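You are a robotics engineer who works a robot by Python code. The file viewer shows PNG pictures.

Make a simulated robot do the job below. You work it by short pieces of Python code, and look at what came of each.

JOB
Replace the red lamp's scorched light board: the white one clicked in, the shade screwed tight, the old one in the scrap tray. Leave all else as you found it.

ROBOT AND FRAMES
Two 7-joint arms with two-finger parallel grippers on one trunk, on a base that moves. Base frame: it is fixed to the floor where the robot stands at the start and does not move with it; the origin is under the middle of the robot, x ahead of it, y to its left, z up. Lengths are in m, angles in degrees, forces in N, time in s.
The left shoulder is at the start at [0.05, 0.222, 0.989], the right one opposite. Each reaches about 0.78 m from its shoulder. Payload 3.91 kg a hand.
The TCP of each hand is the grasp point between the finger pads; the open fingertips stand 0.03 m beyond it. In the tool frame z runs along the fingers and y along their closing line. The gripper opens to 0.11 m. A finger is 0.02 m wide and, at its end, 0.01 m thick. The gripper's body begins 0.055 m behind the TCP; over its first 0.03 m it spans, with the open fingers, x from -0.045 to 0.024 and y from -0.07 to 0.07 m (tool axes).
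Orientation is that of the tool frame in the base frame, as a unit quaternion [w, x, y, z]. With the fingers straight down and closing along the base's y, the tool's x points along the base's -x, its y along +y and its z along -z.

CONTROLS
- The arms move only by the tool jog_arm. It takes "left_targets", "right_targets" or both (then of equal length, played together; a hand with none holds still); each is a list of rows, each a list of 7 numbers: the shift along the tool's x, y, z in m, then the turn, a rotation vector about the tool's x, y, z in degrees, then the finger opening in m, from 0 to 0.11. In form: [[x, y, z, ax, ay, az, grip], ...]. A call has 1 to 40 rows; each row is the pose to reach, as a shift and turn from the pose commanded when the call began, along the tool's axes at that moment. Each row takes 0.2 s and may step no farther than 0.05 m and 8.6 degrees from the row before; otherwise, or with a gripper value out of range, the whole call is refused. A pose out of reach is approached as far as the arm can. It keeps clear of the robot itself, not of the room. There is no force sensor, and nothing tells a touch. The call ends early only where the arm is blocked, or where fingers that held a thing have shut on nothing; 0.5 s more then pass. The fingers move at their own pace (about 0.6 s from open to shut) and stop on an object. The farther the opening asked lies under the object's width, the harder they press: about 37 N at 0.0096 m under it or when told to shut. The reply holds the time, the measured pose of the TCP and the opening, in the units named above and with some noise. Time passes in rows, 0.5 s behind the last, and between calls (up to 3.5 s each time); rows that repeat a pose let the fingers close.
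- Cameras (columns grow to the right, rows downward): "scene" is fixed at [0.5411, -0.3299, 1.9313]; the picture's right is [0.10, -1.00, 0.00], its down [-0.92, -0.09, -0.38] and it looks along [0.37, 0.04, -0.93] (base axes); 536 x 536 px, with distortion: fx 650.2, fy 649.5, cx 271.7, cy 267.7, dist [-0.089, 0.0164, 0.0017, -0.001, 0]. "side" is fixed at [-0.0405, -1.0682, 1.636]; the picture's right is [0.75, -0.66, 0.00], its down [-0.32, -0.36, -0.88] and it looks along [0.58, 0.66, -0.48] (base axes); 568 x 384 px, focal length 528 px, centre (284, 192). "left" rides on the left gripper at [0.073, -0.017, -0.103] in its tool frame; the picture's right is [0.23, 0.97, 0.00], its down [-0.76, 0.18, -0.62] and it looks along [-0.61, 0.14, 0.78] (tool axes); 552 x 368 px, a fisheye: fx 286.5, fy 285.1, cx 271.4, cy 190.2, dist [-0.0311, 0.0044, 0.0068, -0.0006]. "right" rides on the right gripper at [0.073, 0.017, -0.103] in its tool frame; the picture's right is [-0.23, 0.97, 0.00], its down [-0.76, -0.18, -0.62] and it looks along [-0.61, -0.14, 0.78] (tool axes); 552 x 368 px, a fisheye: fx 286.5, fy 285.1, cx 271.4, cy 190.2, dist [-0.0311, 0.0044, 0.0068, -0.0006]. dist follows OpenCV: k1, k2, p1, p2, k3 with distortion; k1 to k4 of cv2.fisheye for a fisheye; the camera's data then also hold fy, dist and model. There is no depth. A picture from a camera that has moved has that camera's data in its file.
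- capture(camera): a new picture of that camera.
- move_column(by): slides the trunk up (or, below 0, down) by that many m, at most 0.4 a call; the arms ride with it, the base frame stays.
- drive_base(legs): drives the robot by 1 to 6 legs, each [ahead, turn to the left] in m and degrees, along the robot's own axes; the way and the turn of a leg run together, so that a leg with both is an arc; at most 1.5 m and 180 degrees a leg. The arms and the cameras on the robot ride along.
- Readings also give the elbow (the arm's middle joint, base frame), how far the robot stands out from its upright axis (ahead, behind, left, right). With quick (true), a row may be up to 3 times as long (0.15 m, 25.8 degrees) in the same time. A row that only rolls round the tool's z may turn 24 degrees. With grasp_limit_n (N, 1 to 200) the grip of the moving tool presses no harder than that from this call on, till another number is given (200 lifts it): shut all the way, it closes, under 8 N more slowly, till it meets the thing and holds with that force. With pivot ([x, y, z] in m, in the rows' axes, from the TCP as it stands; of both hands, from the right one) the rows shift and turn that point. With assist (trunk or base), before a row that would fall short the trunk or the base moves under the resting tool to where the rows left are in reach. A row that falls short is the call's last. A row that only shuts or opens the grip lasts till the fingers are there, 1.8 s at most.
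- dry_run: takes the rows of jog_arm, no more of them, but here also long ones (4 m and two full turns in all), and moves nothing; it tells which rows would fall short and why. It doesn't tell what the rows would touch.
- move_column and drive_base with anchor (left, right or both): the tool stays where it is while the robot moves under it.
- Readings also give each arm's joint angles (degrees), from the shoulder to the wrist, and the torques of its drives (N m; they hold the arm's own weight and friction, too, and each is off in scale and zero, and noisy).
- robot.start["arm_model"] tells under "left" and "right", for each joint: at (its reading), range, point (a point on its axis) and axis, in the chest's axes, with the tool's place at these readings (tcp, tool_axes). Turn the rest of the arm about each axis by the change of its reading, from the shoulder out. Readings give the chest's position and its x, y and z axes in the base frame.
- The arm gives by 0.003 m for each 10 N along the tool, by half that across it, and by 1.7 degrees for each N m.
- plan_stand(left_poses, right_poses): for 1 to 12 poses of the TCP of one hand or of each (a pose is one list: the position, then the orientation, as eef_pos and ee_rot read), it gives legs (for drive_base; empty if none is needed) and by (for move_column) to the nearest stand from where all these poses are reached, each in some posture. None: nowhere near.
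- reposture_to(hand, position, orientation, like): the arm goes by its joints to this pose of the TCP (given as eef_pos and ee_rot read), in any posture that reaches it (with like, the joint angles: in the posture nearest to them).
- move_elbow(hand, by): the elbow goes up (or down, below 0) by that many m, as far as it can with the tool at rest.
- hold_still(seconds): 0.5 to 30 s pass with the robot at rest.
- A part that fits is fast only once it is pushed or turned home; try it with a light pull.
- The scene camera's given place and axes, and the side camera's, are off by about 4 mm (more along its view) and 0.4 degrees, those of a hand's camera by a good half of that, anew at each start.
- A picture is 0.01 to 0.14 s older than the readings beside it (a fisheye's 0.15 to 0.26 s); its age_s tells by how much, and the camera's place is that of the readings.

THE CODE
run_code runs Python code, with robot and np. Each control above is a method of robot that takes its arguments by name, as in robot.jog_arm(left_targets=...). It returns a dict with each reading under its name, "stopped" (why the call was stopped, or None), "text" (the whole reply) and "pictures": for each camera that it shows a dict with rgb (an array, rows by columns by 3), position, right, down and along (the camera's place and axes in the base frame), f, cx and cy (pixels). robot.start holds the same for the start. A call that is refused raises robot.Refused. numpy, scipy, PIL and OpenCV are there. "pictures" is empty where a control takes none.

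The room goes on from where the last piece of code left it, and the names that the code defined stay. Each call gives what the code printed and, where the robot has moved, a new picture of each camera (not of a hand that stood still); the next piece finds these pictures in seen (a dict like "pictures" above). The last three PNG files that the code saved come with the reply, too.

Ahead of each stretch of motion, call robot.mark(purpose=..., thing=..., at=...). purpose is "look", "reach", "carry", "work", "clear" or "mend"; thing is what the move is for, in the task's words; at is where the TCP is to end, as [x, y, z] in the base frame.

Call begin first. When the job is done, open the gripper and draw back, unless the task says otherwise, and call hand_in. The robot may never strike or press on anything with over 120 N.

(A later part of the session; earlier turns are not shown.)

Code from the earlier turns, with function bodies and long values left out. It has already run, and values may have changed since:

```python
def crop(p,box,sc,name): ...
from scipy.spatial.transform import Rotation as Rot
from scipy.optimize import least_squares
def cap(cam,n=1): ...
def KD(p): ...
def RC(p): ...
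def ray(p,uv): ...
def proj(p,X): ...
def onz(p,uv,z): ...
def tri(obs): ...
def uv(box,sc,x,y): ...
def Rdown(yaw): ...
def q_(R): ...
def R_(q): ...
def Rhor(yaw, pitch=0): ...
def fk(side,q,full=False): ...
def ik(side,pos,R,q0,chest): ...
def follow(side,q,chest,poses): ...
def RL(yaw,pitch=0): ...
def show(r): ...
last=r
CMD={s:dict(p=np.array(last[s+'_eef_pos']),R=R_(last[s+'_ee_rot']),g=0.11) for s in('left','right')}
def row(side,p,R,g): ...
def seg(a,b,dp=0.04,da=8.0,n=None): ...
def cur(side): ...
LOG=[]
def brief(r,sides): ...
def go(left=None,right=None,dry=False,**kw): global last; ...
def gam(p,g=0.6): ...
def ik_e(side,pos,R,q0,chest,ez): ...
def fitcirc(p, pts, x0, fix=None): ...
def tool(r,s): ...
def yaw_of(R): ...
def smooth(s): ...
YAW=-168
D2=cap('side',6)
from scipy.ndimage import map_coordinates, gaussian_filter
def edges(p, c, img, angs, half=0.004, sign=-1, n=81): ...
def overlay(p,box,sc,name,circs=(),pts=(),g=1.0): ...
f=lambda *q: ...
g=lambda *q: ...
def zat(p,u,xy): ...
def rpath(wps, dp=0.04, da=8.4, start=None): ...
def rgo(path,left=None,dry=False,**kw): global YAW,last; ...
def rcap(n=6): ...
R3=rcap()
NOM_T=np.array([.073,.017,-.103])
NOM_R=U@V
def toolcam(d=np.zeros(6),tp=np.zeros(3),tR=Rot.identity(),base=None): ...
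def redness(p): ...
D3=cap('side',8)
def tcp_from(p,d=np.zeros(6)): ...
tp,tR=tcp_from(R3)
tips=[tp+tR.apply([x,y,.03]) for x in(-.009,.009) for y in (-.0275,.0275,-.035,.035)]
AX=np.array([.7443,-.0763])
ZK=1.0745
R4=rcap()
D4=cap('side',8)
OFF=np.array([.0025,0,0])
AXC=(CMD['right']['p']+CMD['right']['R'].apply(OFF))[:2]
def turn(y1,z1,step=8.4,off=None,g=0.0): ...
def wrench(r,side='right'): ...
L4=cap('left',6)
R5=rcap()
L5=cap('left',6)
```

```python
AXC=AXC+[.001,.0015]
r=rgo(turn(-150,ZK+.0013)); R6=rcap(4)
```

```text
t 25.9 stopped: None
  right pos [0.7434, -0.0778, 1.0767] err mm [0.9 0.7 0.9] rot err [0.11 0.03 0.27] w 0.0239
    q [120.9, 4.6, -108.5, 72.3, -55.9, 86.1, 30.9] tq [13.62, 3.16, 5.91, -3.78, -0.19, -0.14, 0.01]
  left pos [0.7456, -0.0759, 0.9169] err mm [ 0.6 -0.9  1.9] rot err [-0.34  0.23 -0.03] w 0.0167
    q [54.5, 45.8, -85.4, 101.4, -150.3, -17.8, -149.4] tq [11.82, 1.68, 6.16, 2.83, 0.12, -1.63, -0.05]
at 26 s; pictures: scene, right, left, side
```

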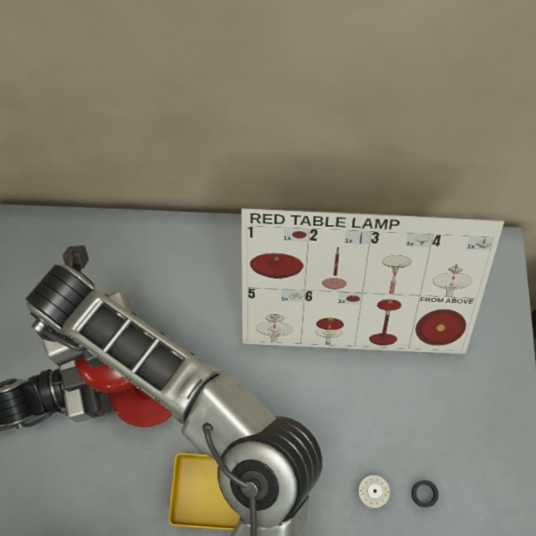

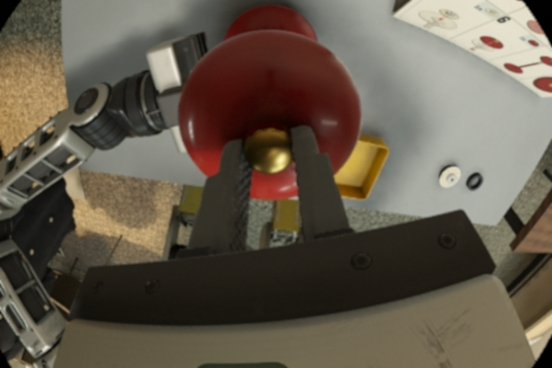

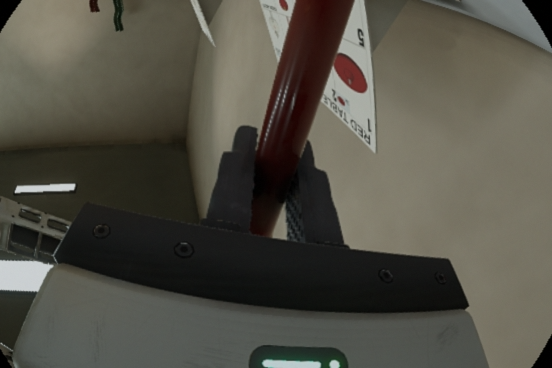

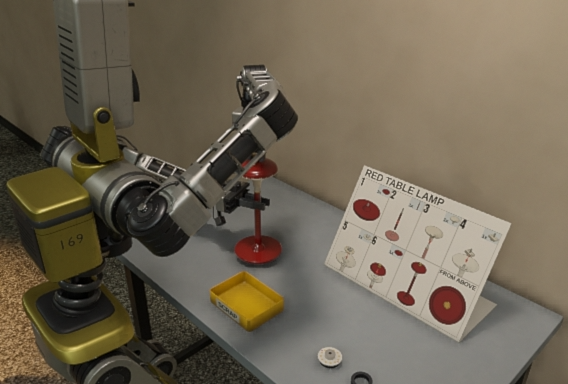

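```python
r=rgo(turn(30,ZK+.0023)); R7=rcap(4); D7=cap('side',8)
print(last['chest position'])
for rr,c in LOG[-6:]: print(rr['t'],rr['chest position'],rr['chest axes'],rr['trunk travel left (down, up)'])
crop(np.hstack([gam(D4,.7)[140:275,225:290],gam(D7,.7)[140:275,225:290]]),(0,0,130,135),9,'a.png')
```

```text
t 30.6 stopped: None
  right pos [0.7489, -0.0748, 1.0782] err mm [2.1 1.2 1.4] rot err [0.   0.   0.02] w 0.0239
    q [108.1, 5.5, -89.3, 70.5, -73.7, 98.2, -144.4] tq [15.56, 1.59, 7.13, -2.03, -0.22, 0.0, 0.03]
  left pos [0.7456, -0.0762, 0.9172] err mm [ 0.6 -1.2  2.2] rot err [-0.13  0.09 -0.1 ] w 0.0167
    q [54.5, 45.7, -85.3, 101.3, -150.4, -17.8, -149.5] tq [11.09, 2.37, 4.79, 2.09, 0.23, -1.23, 0.12]
[0.2819, -0.093, 1.1275]
17.0 [0.2811, -0.0917, 1.1265] [[1.0, -0.0075, -0.0002], [0.0075, 1.0, 0.0], [0.0002, 0.0, 1.0]] [-0.369, 0.114]
20.4 [0.2817, -0.0929, 1.1272] [[1.0, -0.0075, -0.0002], [0.0075, 1.0, 0.0], [0.0002, 0.0, 1.0]] [-0.369, 0.114]
21.8 [0.2817, -0.0929, 1.1272] [[1.0, -0.0075, -0.0002], [0.0075, 1.0, -0.0001], [0.0002, 0.0001, 1.0]] [-0.369, 0.114]
23.2 [0.2817, -0.093, 1.1272] [[1.0, -0.0075, -0.0002], [0.0075, 1.0, 0.0001], [0.0002, -0.0001, 1.0]] [-0.369, 0.114]
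25.9 [0.2818, -0.0929, 1.1268] [[1.0, -0.0075, -0.0003], [0.0075, 1.0, 0.0], [0.0003, 0.0, 1.0]] [-0.369, 0.114]
30.6 [0.2819, -0.093, 1.1275] [[1.0, -0.0075, -0.0004], [0.0075, 1.0, 0.0], [0.0004, 0.0, 1.0]] [-0.369, 0.114]
at 31 s; pictures: scene, right, left, side, a.png
```

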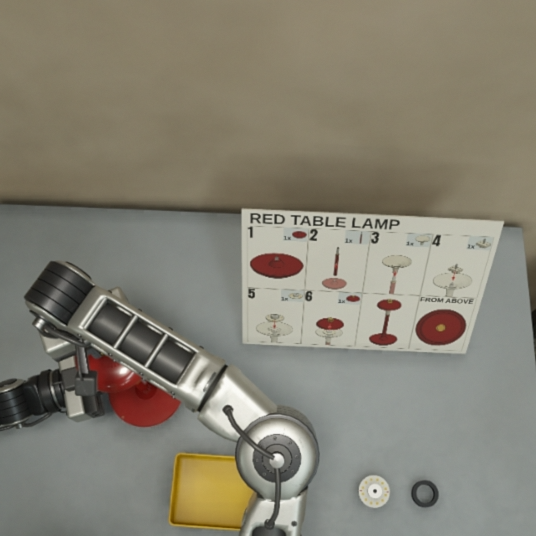

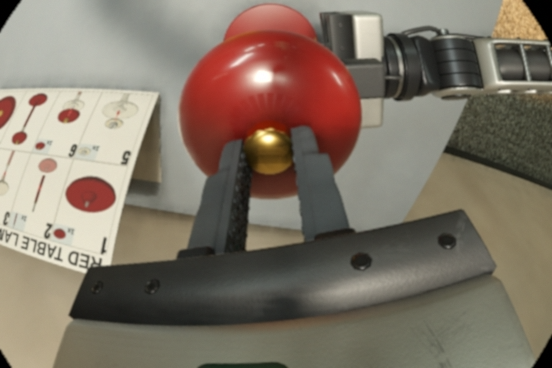

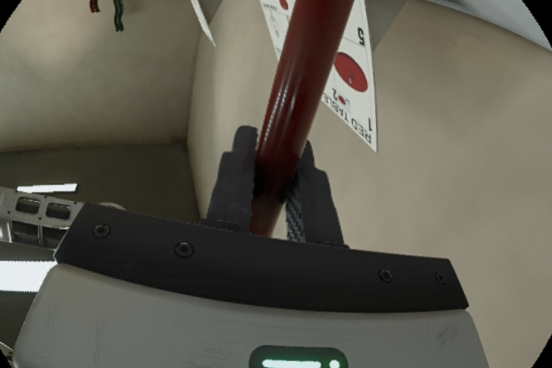

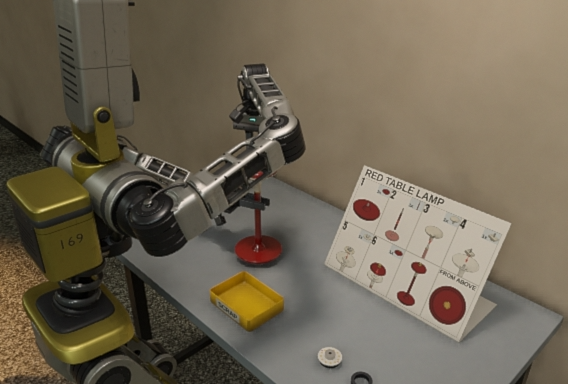

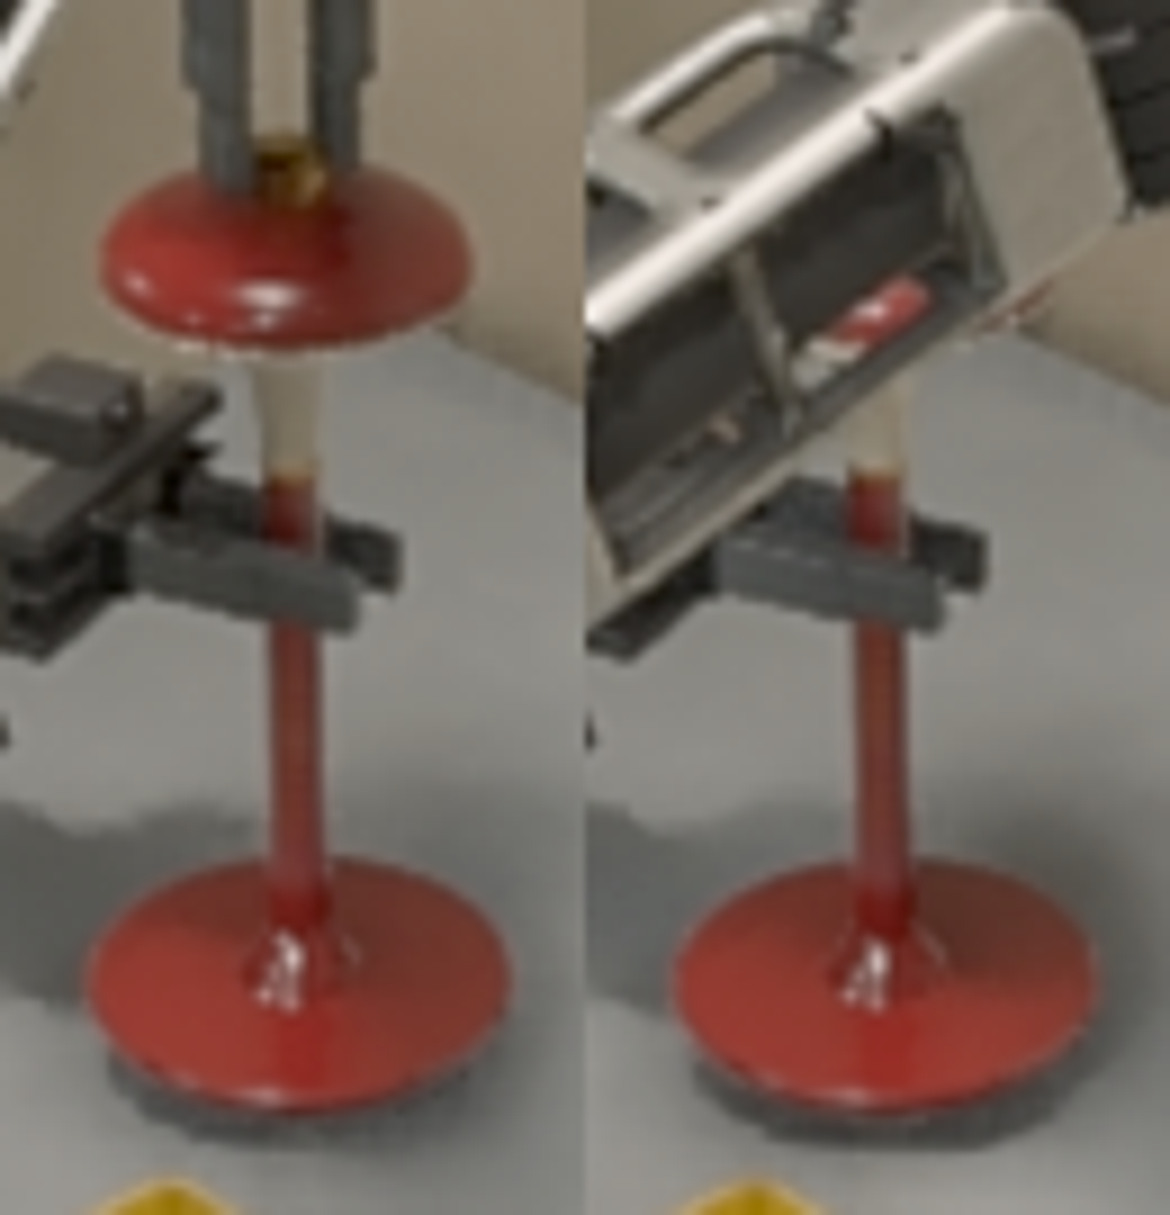

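```python
AXC=np.array([.7442,-.0774]); ZK=1.074
c=CMD['right']['p']
path=rpath([(c,30,.04),(np.r_[AXC,ZK],22,.04)])+rpath([(np.r_[AXC,ZK],-285,.04)],da=23.9,start=(np.r_[AXC,ZK],22,.04))
lp_,lR,_=cur('left')
pl=[(lp_-[0,0,min(.002,.0005*i)],lR,0.) for i in range(len(path))]
r=rgo(path,left=pl); R8=rcap(); D8=cap('side',8)
def fitshade(P_,z=1.022,d=np.zeros(6)):
    p=toolcam(d,*P_['tool'],base=P_); c=np.r_[P_['tool'][0][:2],z,.0566]
    for it in range(3):
        e,st=edges(p,c,redness(p),np.arange(0,360,4),sign=1,half=.004 if it==0 else .0025)
        m=st>15; c,er=fitcirc(p,e[m],c,{2:z})
        res=np.linalg.norm(onz(p,e,z)[:,:2]-c[:2],axis=1)-c[3]; m&=abs(res)<.0008; c,er=fitcirc(p,e[m],c,{2:z})
    return c,er,m.sum(),(P_['tool'][1].inv().apply(c[:3]-P_['tool'][0])*1000).round(1)
for P_ in (R3,R4,R5,R6,R7,R8): print(fitshade(P_))
crop(np.hstack([gam(D4,.7)[140:275,225:290],gam(D8,.7)[140:275,225:290]]),(0,0,130,135),9,'a.png')
crop(gam(R8,.8),(160,40,390,240),5,'b.png')
```

```text
t 34.3 stopped: None
  right pos [0.745, -0.076, 1.0762] err mm [0.8 1.4 2.2] rot err [ 0.25  0.05 -0.44] w 0.0397
    q [134.1, -3.3, -130.7, 71.7, -32.2, 75.1, 154.6] tq [12.62, 3.66, 3.71, -5.12, 0.07, 0.13, 0.06]
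  left pos [0.7453, -0.0766, 0.9149] err mm [ 0.3 -1.6  1.9] rot err [-0.25  0.07 -0.21] w 0.0167
    q [54.6, 45.8, -85.4, 101.4, -150.5, -17.8, -149.4] tq [9.54, 3.57, 3.32, 1.48, 0.19, -0.34, 0.12]
(array([ 0.7452, -0.0748,  1.022 ,  0.0569]), np.float64(0.34), np.int64(60), array([ 1.9, -0.8, 83.3]))
(array([ 0.7454, -0.0737,  1.022 ,  0.0577]), np.float64(0.31), np.int64(46), array([-0.2, -0.3, 54.1]))
(array([ 0.7449, -0.0755,  1.022 ,  0.0568]), np.float64(0.36), np.int64(48), array([ 0.4, -1. , 54.1]))
(array([ 0.7424, -0.0764,  1.022 ,  0.0569]), np.float64(0.28), np.int64(39), array([-0.2, -1.6, 54.7]))
(array([ 0.7502, -0.0757,  1.022 ,  0.0575]), np.float64(0.42), np.int64(40), array([-0.7, -1.5, 56.2]))
(array([ 0.7464, -0.0722,  1.022 ,  0.0583]), np.float64(0.35), np.int64(47), array([-3.8, -0.4, 54.2]))
at 34 s; pictures: scene, right, left, side, a.png, b.png
```

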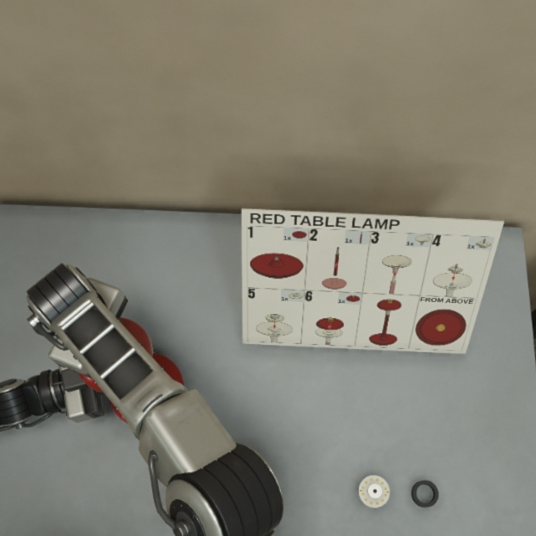

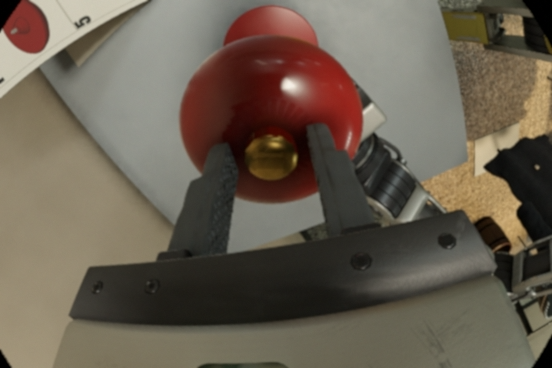

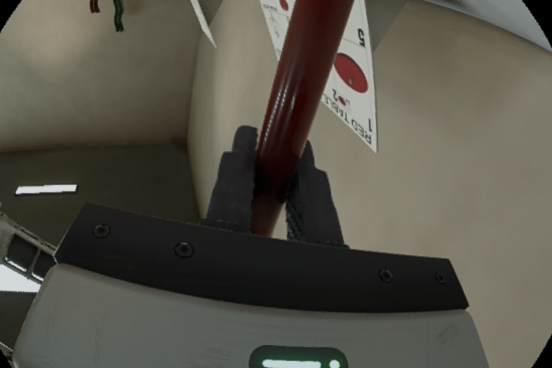

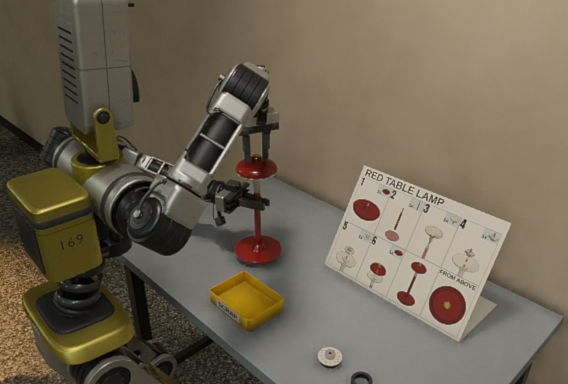

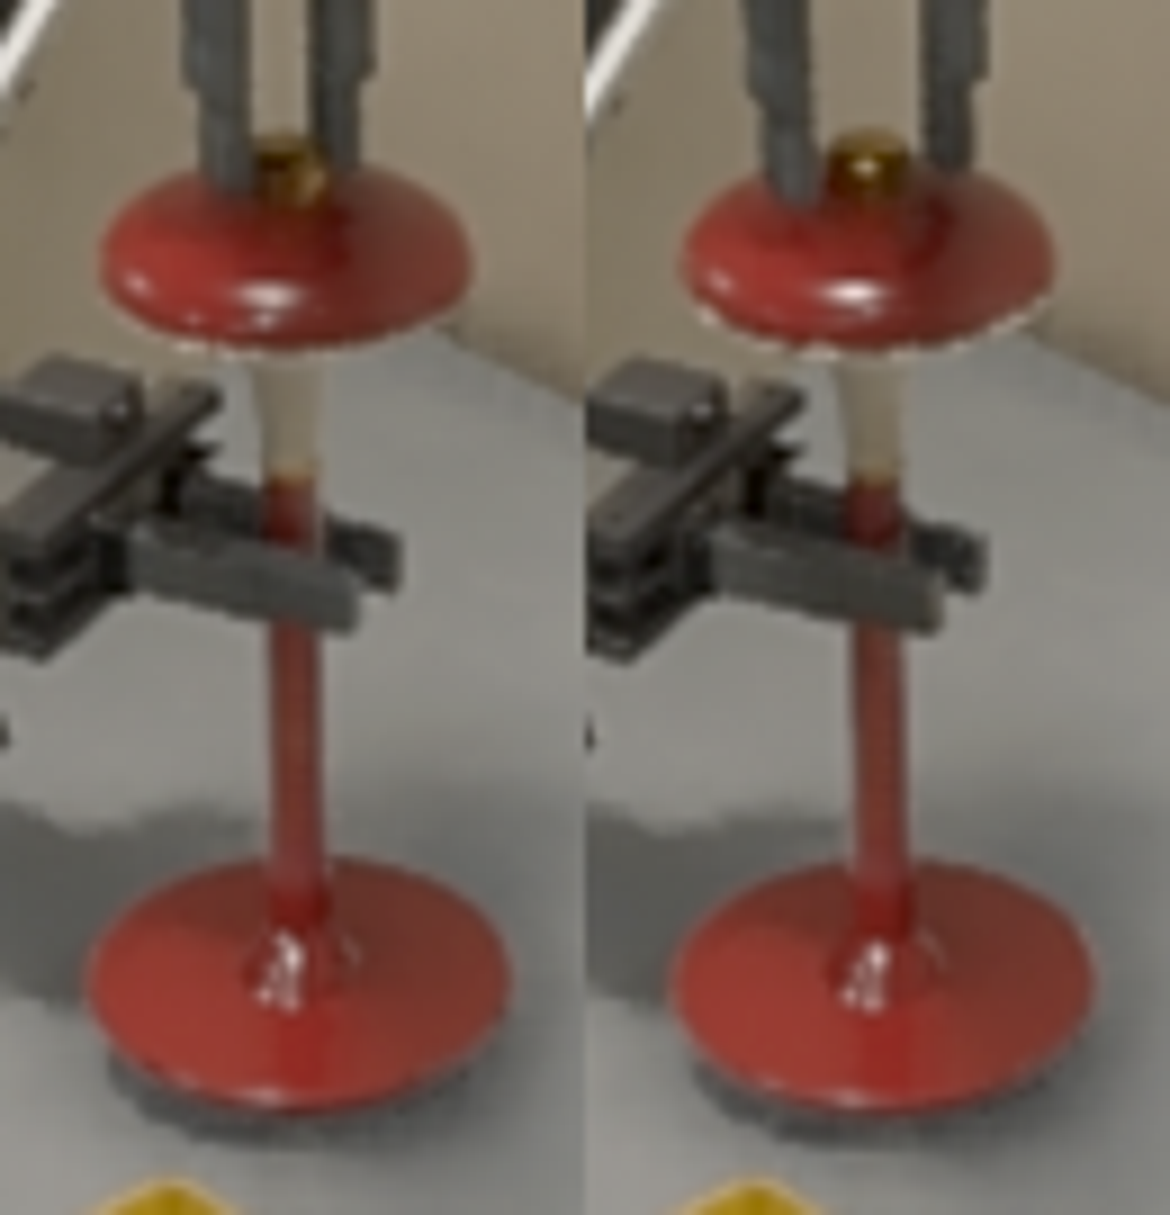

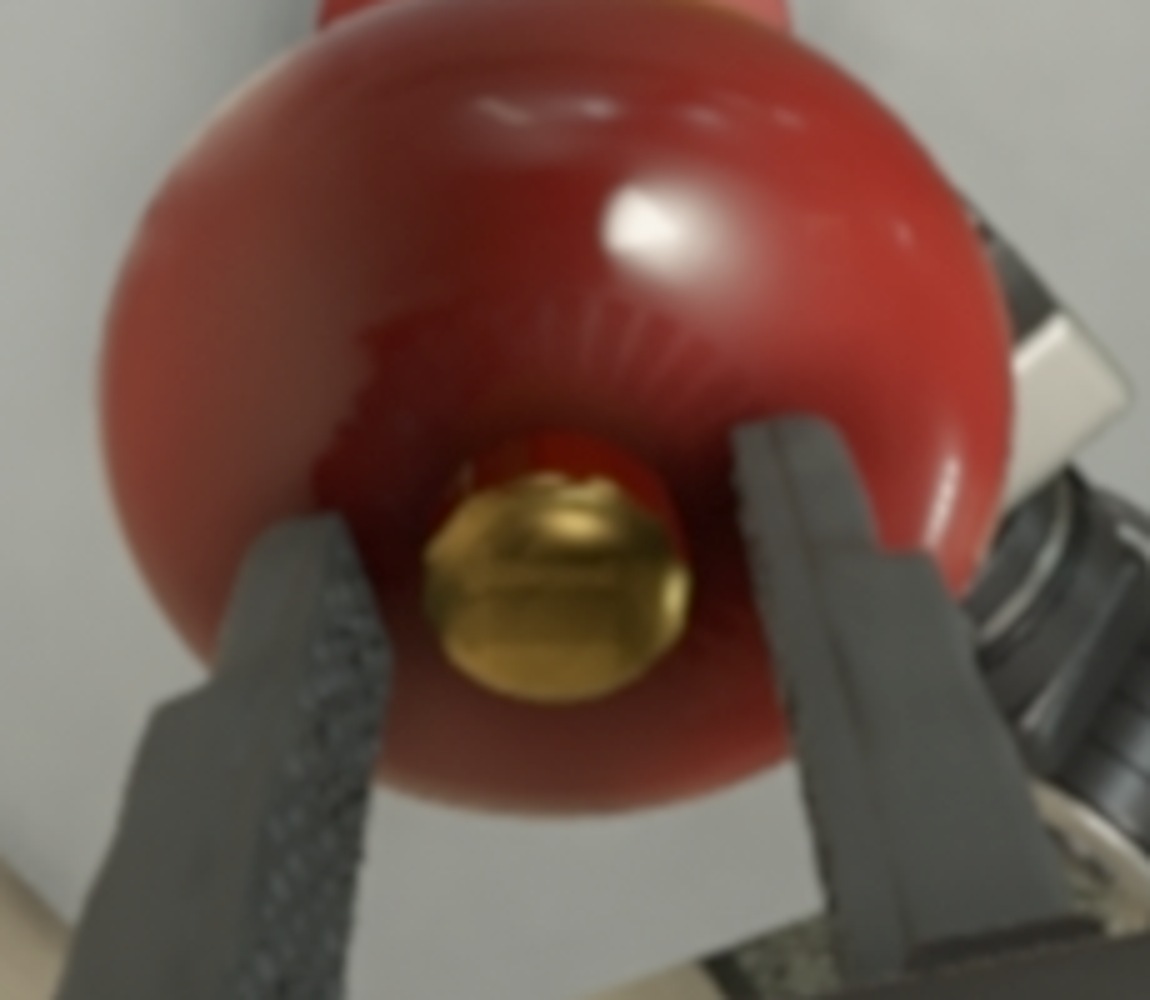

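```python
OFF=np.zeros(3); AXC=np.array([.7436,-.0772]); ZK=1.0732
def stroke(y1,z0,z1,close=True,step=23.9):
    path=[]
    if close: path+=[(np.r_[AXC,z0],YAW,.033),(np.r_[AXC,z0],YAW,0.)]
    path+=rpath([(np.r_[AXC,z1],y1,0.)],da=step,start=(np.r_[AXC,z0],YAW,0.))
    return path
try:
    r=rgo(stroke(40,ZK,ZK+.003)); R9=rcap(4)
    print(fitshade(R9))
except robot.Refused as e: print('refused',e)
```

```text
t 38.1 stopped: None
  right pos [0.7448, -0.0752, 1.0766] err mm [1.2 2.  0.4] rot err [-0.11 -0.04 -0.12] w 0.0236
    q [107.6, 5.9, -88.5, 71.4, -74.2, 98.7, -153.5] tq [15.46, 1.01, 7.32, -1.99, 0.04, -0.2, 0.01]
  left pos [0.7456, -0.0763, 0.915] err mm [ 0.6 -1.3  2. ] rot err [-0.31  0.11 -0.14] w 0.0167
    q [54.4, 45.7, -85.3, 101.2, -150.4, -18.1, -149.5] tq [8.55, 2.82, 3.64, 1.18, 0.18, -0.36, -0.05]
(array([ 0.7492, -0.0737,  1.022 ,  0.0574]), np.float64(0.44), np.int64(38), array([-4.4, -1.6, 54.6]))
at 38 s; pictures: scene, right, left, side
```

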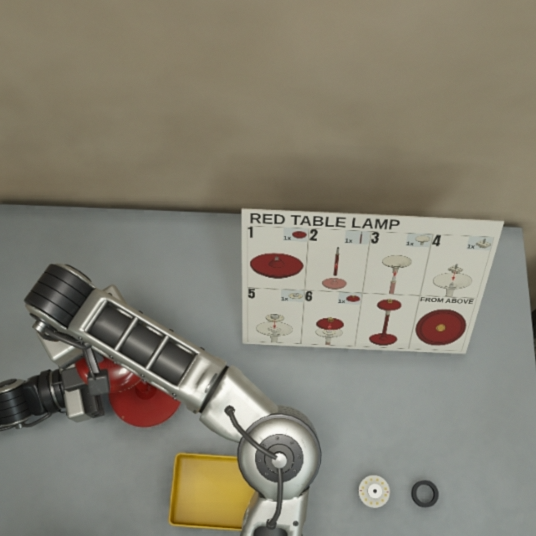

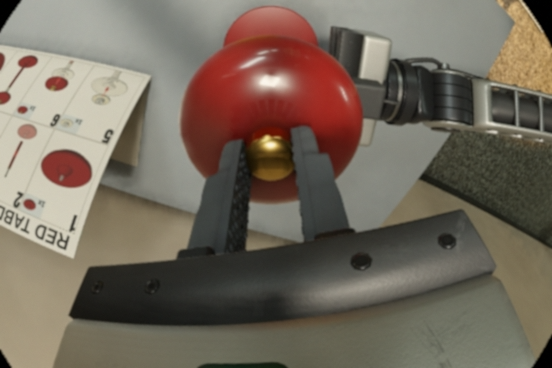

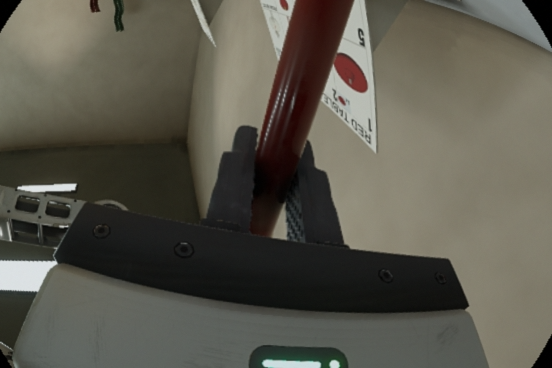

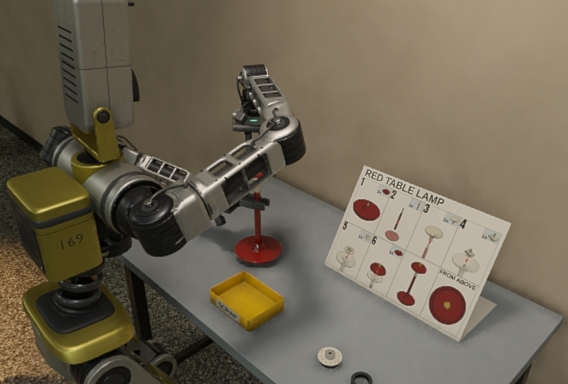

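```python
FREE=[([140.1,31.5,-106.7,68.5,-53.7,115.2,-141.0],[11.61,-1.49,5.07,-2.85,0.0,0.04,0.04]),
([131.8,42.8,-111.3,94.0,-59.8,96.7,-132.6],[12.16,-2.17,6.19,-3.1,0.11,0.14,0.0]),
([131.9,42.9,-111.0,94.0,-59.8,97.0,-132.6],[11.74,-2.43,6.05,-2.91,0.01,0.03,0.04]),
([138.6,5.3,-126.4,72.5,-35.0,84.7,35.3],[12.53,3.56,4.31,-4.37,-0.09,-0.05,-0.01]),
([135.8,-4.5,-130.3,67.4,-30.2,79.8,152.8],[13.5,4.8,3.96,-4.76,-0.07,0.0,-0.01]),
([134.1,-3.3,-130.7,71.7,-32.2,75.1,154.6],[12.62,3.66,3.71,-5.12,0.07,0.13,0.06])]
def gfeat(q):
    p,T,pts,ax=fk('right',np.array(q),True)
    return np.array([[np.cross(ax[i],x-pts[i])[2] if i<=k else 0 for x,k in ((pts[3],2),(pts[5],4))] for i in range(7)])
def force(r):
    A=np.vstack([np.c_[gfeat(q),np.eye(7)] for q,t in FREE]);b=np.hstack([t for q,t in FREE])
    x=np.linalg.lstsq(np.vstack([A,np.c_[np.zeros((7,2)),np.eye(7)*.5]]),np.r_[b,np.zeros(7)],rcond=None)[0]
    q=r['right_joint angles'];res=np.array(r['right_joint torques'])-np.c_[gfeat(q),np.eye(7)]@x
    p,T,pts,ax=fk('right',np.array(q),True);p=p+T[:,2]*.025
    J=np.array([np.cross(a,p-o) for a,o in zip(ax,pts)]);w=1/np.array([.4,.4,.25,.25,.07,.07,1])
    return np.linalg.lstsq(J*w[:,None],res*w,rcond=None)[0].round(1),res.round(2)
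for rr,c in LOG[-8:]: print(rr['t'],force(rr))
r=rgo([(np.r_[AXC,ZK+.0045],YAW,0.),(np.r_[AXC,ZK+.006],YAW,0.)]);print(force(r))
```

```text
17.0 (array([ 0.5,  0.1, -0.7]), array([-0.27,  0.44,  0.14,  0.36, -0.09, -0.1 , -0.03]))
20.4 (array([0.2, 0. , 0.4]), array([ 0.39,  0.31,  0.38,  0.21, -0.07, -0.05, -0.03]))
21.8 (array([-0.1,  0. , -0.5]), array([ 0.06, -0.29,  0.07,  0.39, -0.01,  0.  ,  0.03]))
23.2 (array([ 0.7, -2.3, -0.2]), array([-0.67,  0.91, -0.52, -0.18, -0.43,  0.34, -0.02]))
25.9 (array([1.3, 0.4, 0.1]), array([-0.37,  0.35,  0.18, -0.53, -0.19, -0.19, -0.01]))
30.6 (array([ 1. , -0. ,  2.4]), array([ 0.99, -0.27,  0.7 , -0.48, -0.22, -0.05,  0.01]))
34.3 (array([-0.3, -0. , -0.3]), array([-0.61, -0.56, -0.1 , -0.31,  0.07,  0.08,  0.04]))
38.1 (array([0.3, 1.2, 2.3]), array([ 0.92, -0.79,  0.85, -0.5 ,  0.04, -0.25, -0.01]))
t 38.7 stopped: None
  right pos [0.7447, -0.0754, 1.0776] err mm [ 1.1  1.8 -1.6] rot err [-0.04  0.11 -0.01] w 0.0236
    q [107.8, 5.9, -88.5, 71.3, -74.2, 98.8, -153.5] tq [18.77, 1.81, 8.62, -2.19, 0.05, -0.04, 0.06]
  left pos [0.7451, -0.0765, 0.9159] err mm [ 0.1 -1.5  2.9] rot err [-0.36  0.05 -0.32] w 0.0167
    q [54.5, 45.7, -85.3, 101.3, -150.4, -18.0, -149.4] tq [8.68, 2.96, 1.99, 0.42, 0.04, -0.12, 0.06]
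(array([-0. ,  0.5,  8.8]), array([ 4.24, -0.  ,  2.16, -0.68,  0.05, -0.09,  0.04]))
at 39 s; pictures: scene, side
```

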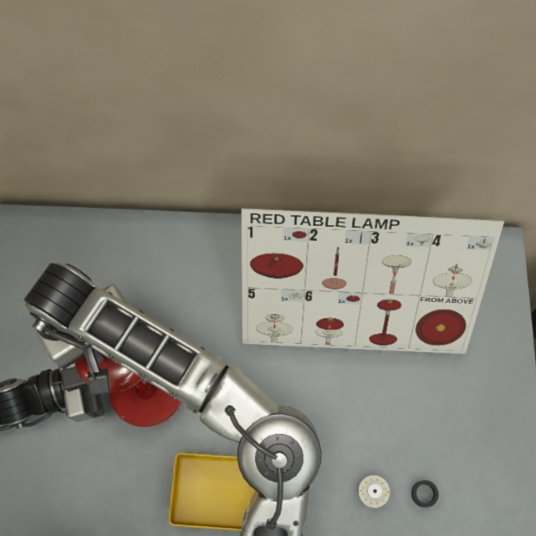

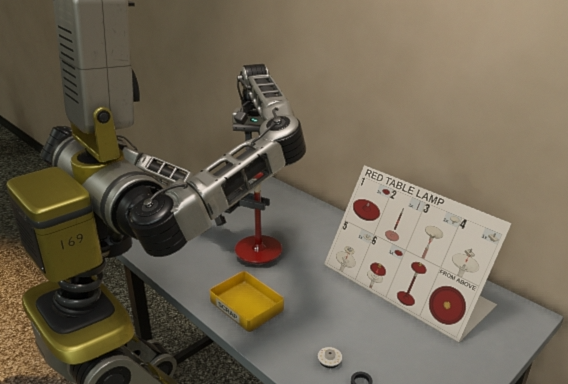

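```python
def rewind(z,y1):
    return [(np.r_[AXC,z],YAW,0.),(np.r_[AXC,z],YAW,.038)]+rpath([(np.r_[AXC,z],y1,.038)],da=23.9,start=(np.r_[AXC,z],YAW,.038))
ZK+=.0018
r=rgo(rewind(ZK,-285)); R10=rcap(4); D10=cap('side',8); print(fitshade(R10)); FREE.append((r['right_joint angles'],r['right_joint torques']))
r=rgo(stroke(40,ZK,ZK+.0045)); R11=rcap(4); print(force(r),fitshade(R11))
crop(np.hstack([gam(D_,.7)[148:195,230:285] for D_ in (D4,D8,D10)]),(0,0,165,47),9,'a.png')
```

```text
t 42.7 stopped: None
  right pos [0.7452, -0.0762, 1.0762] err mm [1.6 1.  1.2] rot err [ 0.07 -0.09 -0.27] w 0.038
    q [133.7, -3.1, -130.0, 71.6, -33.2, 75.4, 155.1] tq [13.73, 4.46, 4.38, -4.52, -0.1, -0.03, 0.07]
  left pos [0.7444, -0.0744, 0.9148] err mm [-0.6  0.6  1.8] rot err [-0.11 -0.02 -0.21] w 0.0167
    q [54.5, 45.7, -85.3, 101.3, -150.5, -17.9, -149.5] tq [8.42, 2.93, 3.39, 0.79, 0.21, -0.58, 0.02]
(array([ 0.7472, -0.0729,  1.022 ,  0.058 ]), np.float64(0.3), np.int64(44), array([-3.7, -1. , 54.2]))
t 46.8 stopped: None
  right pos [0.7454, -0.0749, 1.0784] err mm [ 1.8  2.3 -1.1] rot err [ 0.    0.   -0.01] w 0.0236
    q [107.9, 6.0, -88.3, 71.5, -74.2, 98.8, -153.6] tq [17.83, 1.62, 8.8, -2.34, 0.06, -0.11, 0.01]
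  left pos [0.7447, -0.0768, 0.9156] err mm [-0.3 -1.8  2.6] rot err [-0.52 -0.04 -0.03] w 0.0167
    q [54.4, 45.7, -85.2, 101.3, -150.4, -18.0, -149.6] tq [8.04, 2.93, 2.59, 0.37, 0.21, -0.12, 0.01]
(array([-0. ,  0.9,  7.8]), array([ 3.14, -0.29,  2.31, -0.8 ,  0.07, -0.15, -0.02])) (array([ 0.7502, -0.0733,  1.022 ,  0.0579]), np.float64(0.49), np.int64(40), array([-4.7, -1.8, 56.4]))
at 47 s; pictures: scene, left, side, a.png
```

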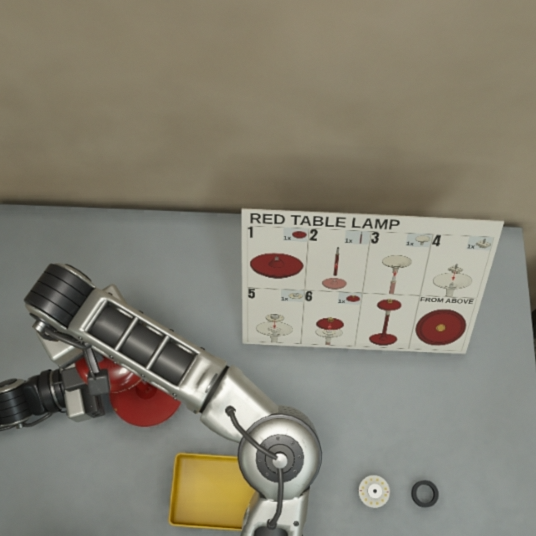

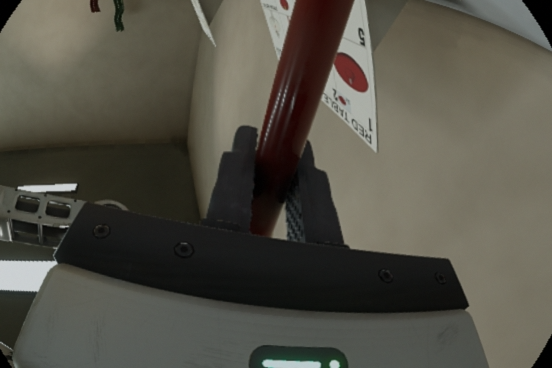

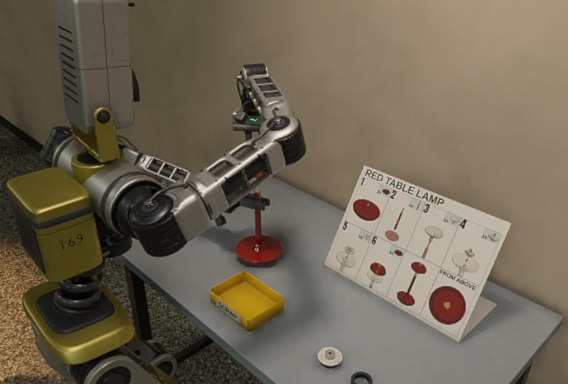

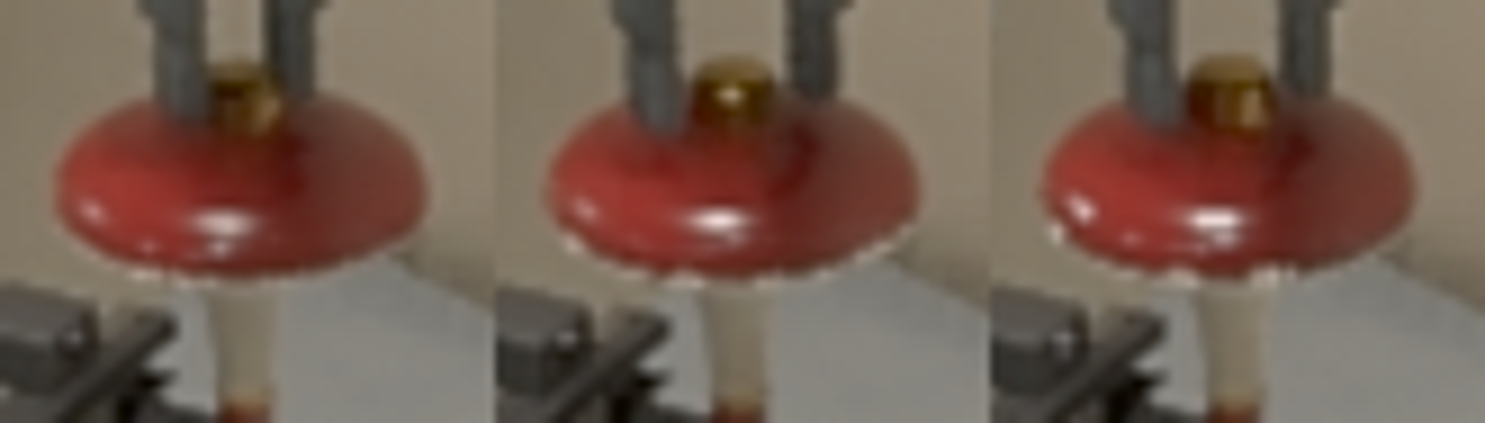

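```python
def chroma(p): a=p['rgb'].astype(float); return (a[...,0]-a[...,1])/(a.sum(2)+30)
def shift(pa,pb,box,fn=chroma):
    A=fn(pa);B=fn(pb); yy,xx=np.mgrid[box[1]:box[3],box[0]:box[2]]
    def r(x): return (map_coordinates(B,[yy+x[1],xx+x[0]],order=3)*x[2]+x[3]-A[yy,xx]).ravel()
    return least_squares(r,[0.01,0.01,1,0],diff_step=None,loss='soft_l1',f_scale=.03).x[:2]
for nm,D_ in (('D2',D2),('D4',D4),('D8',D8),('D10',D10)):
    print(nm,'rim',shift(D3,D_,(234,168,280,183)),'top l',shift(D3,D_,(233,158,244,168)),'top r',shift(D3,D_,(270,158,281,168)),'ring',shift(D3,D_,(252,188,263,198)),'base',shift(D3,D_,(232,240,286,266)))
```

```text
D2 rim [-0.0565  0.0518] top l [ 0.1983 -0.532 ] top r [-0.1631  0.0033] ring [ 0.0851 -0.2856] base [0.202  0.0034]
D4 rim [ 0.0272 -0.0711] top l [-0.0598  0.1847] top r [0.0844 0.09  ] ring [ 0.0965 -0.1578] base [-0.0168 -0.0052]
D8 rim [-0.2215 -0.2318] top l [-0.2651 -0.0272] top r [-0.0612  0.022 ] ring [-0.1504  0.1812] base [-0.0556  0.2542]
D10 rim [-0.227  -0.3968] top l [-0.2181 -0.1916] top r [ 0.0102 -0.3112] ring [-0.018   0.0901] base [0.0816 0.2565]
at 47 s; pictures: none, as the robot has not moved
```

```python
UNS=965; DS=[]
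def unscrew_once():
    global ZK,UNS
    ZK+=.0008
    r=rgo(rewind(ZK,-290)); DS.append(cap('side',8)); D_=DS[-1]; print('free-air',force(r))
    print('rim',shift(D3,D_,(234,168,280,183)),'top l',shift(D3,D_,(233,158,244,168)),'top r',shift(D3,D_,(270,158,281,168)),'base',shift(D3,D_,(232,240,286,266)))
    r=rgo(stroke(45,ZK,ZK+.004)); UNS+=335; F=force(r); print(UNS,F)
    return F[0]
F=unscrew_once()
```

```text
t 50.6 stopped: None
  right pos [0.7435, -0.076, 1.0773] err mm [-0.1  1.2  1.5] rot err [ 0.09  0.07 -0.36] w 0.0379
    q [133.8, -3.1, -129.8, 71.7, -33.3, 75.5, 160.2] tq [13.09, 3.77, 4.26, -4.89, 0.03, 0.12, 0.04]
  left pos [0.7454, -0.0777, 0.9147] err mm [ 0.4 -2.7  1.7] rot err [-0.11 -0.02 -0.21] w 0.0167
    q [54.5, 45.5, -85.4, 101.1, -150.5, -17.9, -149.6] tq [7.86, 3.38, 3.01, 1.49, 0.23, -0.28, -0.01]
free-air (array([-0.4,  0. ,  0.3]), array([-0.23, -0.52,  0.29, -0.18,  0.04,  0.08,  0.01]))
rim [-0.2668 -0.4613] top l [-0.1098 -0.2643] top r [ 0.2705 -0.6159] base [0.3202 0.3391]
t 55.0 stopped: None
  right pos [0.7448, -0.0765, 1.0818] err mm [1.2 0.7 2. ] rot err [0.11 0.04 0.18] w 0.0238
    q [107.0, 6.0, -86.6, 71.0, -75.2, 100.1, -158.6] tq [14.96, 2.11, 6.58, -1.78, 0.09, 0.11, 0.0]
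  left pos [0.7453, -0.0775, 0.9147] err mm [ 0.3 -2.5  1.7] rot err [-0.11 -0.02 -0.21] w 0.0167
    q [54.6, 45.6, -85.3, 101.3, -150.5, -17.8, -149.5] tq [8.27, 3.04, 3.07, 1.01, 0.13, -0.35, 0.06]
1300 (array([-0.4, -0.3,  0.7]), array([ 0.21,  0.27,  0.09, -0.38,  0.1 ,  0.07, -0.03]))
at 55 s; pictures: scene, right, left, side
```

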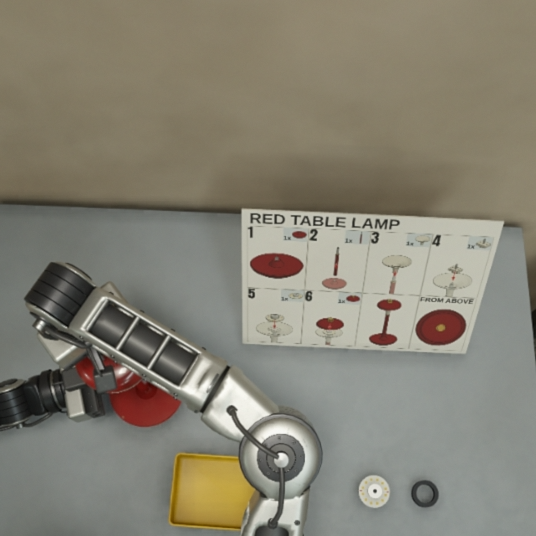

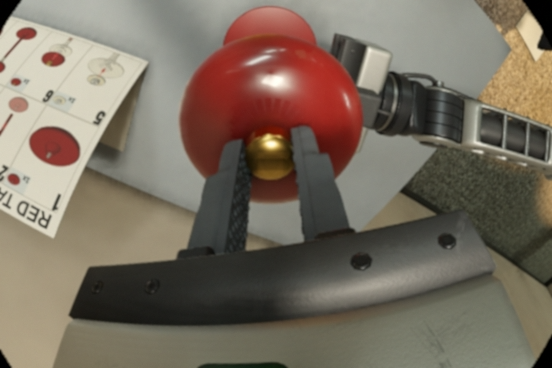

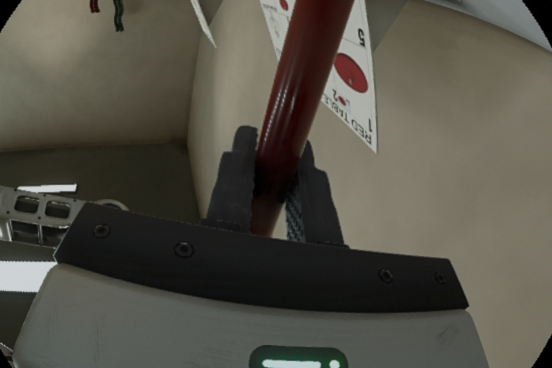

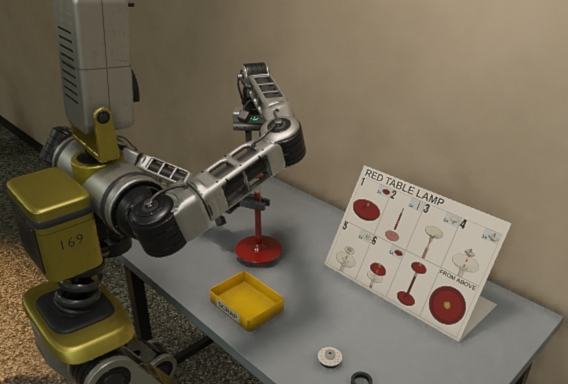

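```python
R12=rcap(6); L12=cap('left',4); print(fitshade(R12),ZK)
ZK_OUT=ZK
SH=np.array([.755,-.36])
robot.mark(purpose='carry',thing="shade",at=[SH[0],SH[1],0.80])
path=rpath([(np.r_[AXC,1.09],45,0.,2),(np.r_[AXC,1.112],40,0.,2),([.746,-.11,1.122],30,0.,2),([.75,-.19,1.115],10,0.,3),([.753,-.26,1.07],-12,0.,3),([.755,-.32,.99],-35,0.,3)])
r=rgo(path); print(force(r))
R13=rcap();L13=cap('left',6);S13=cap('scene',8);D13=cap('side',8)
u=proj(L13,np.array(r['right_eef_pos'])-[0,0,.05]).astype(int)
crop(np.ascontiguousarray(gam(L13,.6)[max(0,u[1]-60):u[1]+60,u[0]-80:u[0]+80][::-1,::-1]),(0,0,160,120),7,'a.png')
u=proj(S13,[.744,-.076,1.02]).astype(int); crop(S13,(u[0]-50,u[1]-50,u[0]+50,u[1]+50),10,'b.png')
crop(gam(D13,.8),(230,148,285,195),18,'c.png')
```

```text
(array([ 0.7502, -0.0735,  1.022 ,  0.0597]), np.float64(0.53), np.int64(31), array([-5.9, -1.8, 59.8])) 1.0757999999999999
t 58.4 stopped: None
  right pos [0.755, -0.3191, 0.9896] err mm [ 0.   0.9 -0.4] rot err [ 0.14  0.07 -0.17] w 0.0238
    q [103.0, 46.0, -98.3, 94.0, -80.8, 90.4, -98.0] tq [13.24, -0.93, 6.86, -1.13, -0.08, -0.03, -0.01]
  left pos [0.7453, -0.0774, 0.9147] err mm [ 0.3 -2.4  1.7] rot err [-0.11 -0.02 -0.21] w 0.0167
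    q [54.5, 45.6, -85.3, 101.2, -150.5, -17.9, -149.6] tq [8.93, 2.94, 2.87, 0.84, 0.11, -0.23, 0.12]
(array([ 0.5,  0.1, -0.9]), array([-0.19, -0.45, -0.28, -0.17, -0.07, -0.07, -0.04]))
at 58 s; pictures: scene, right, side, a.png, b.png, c.png
```

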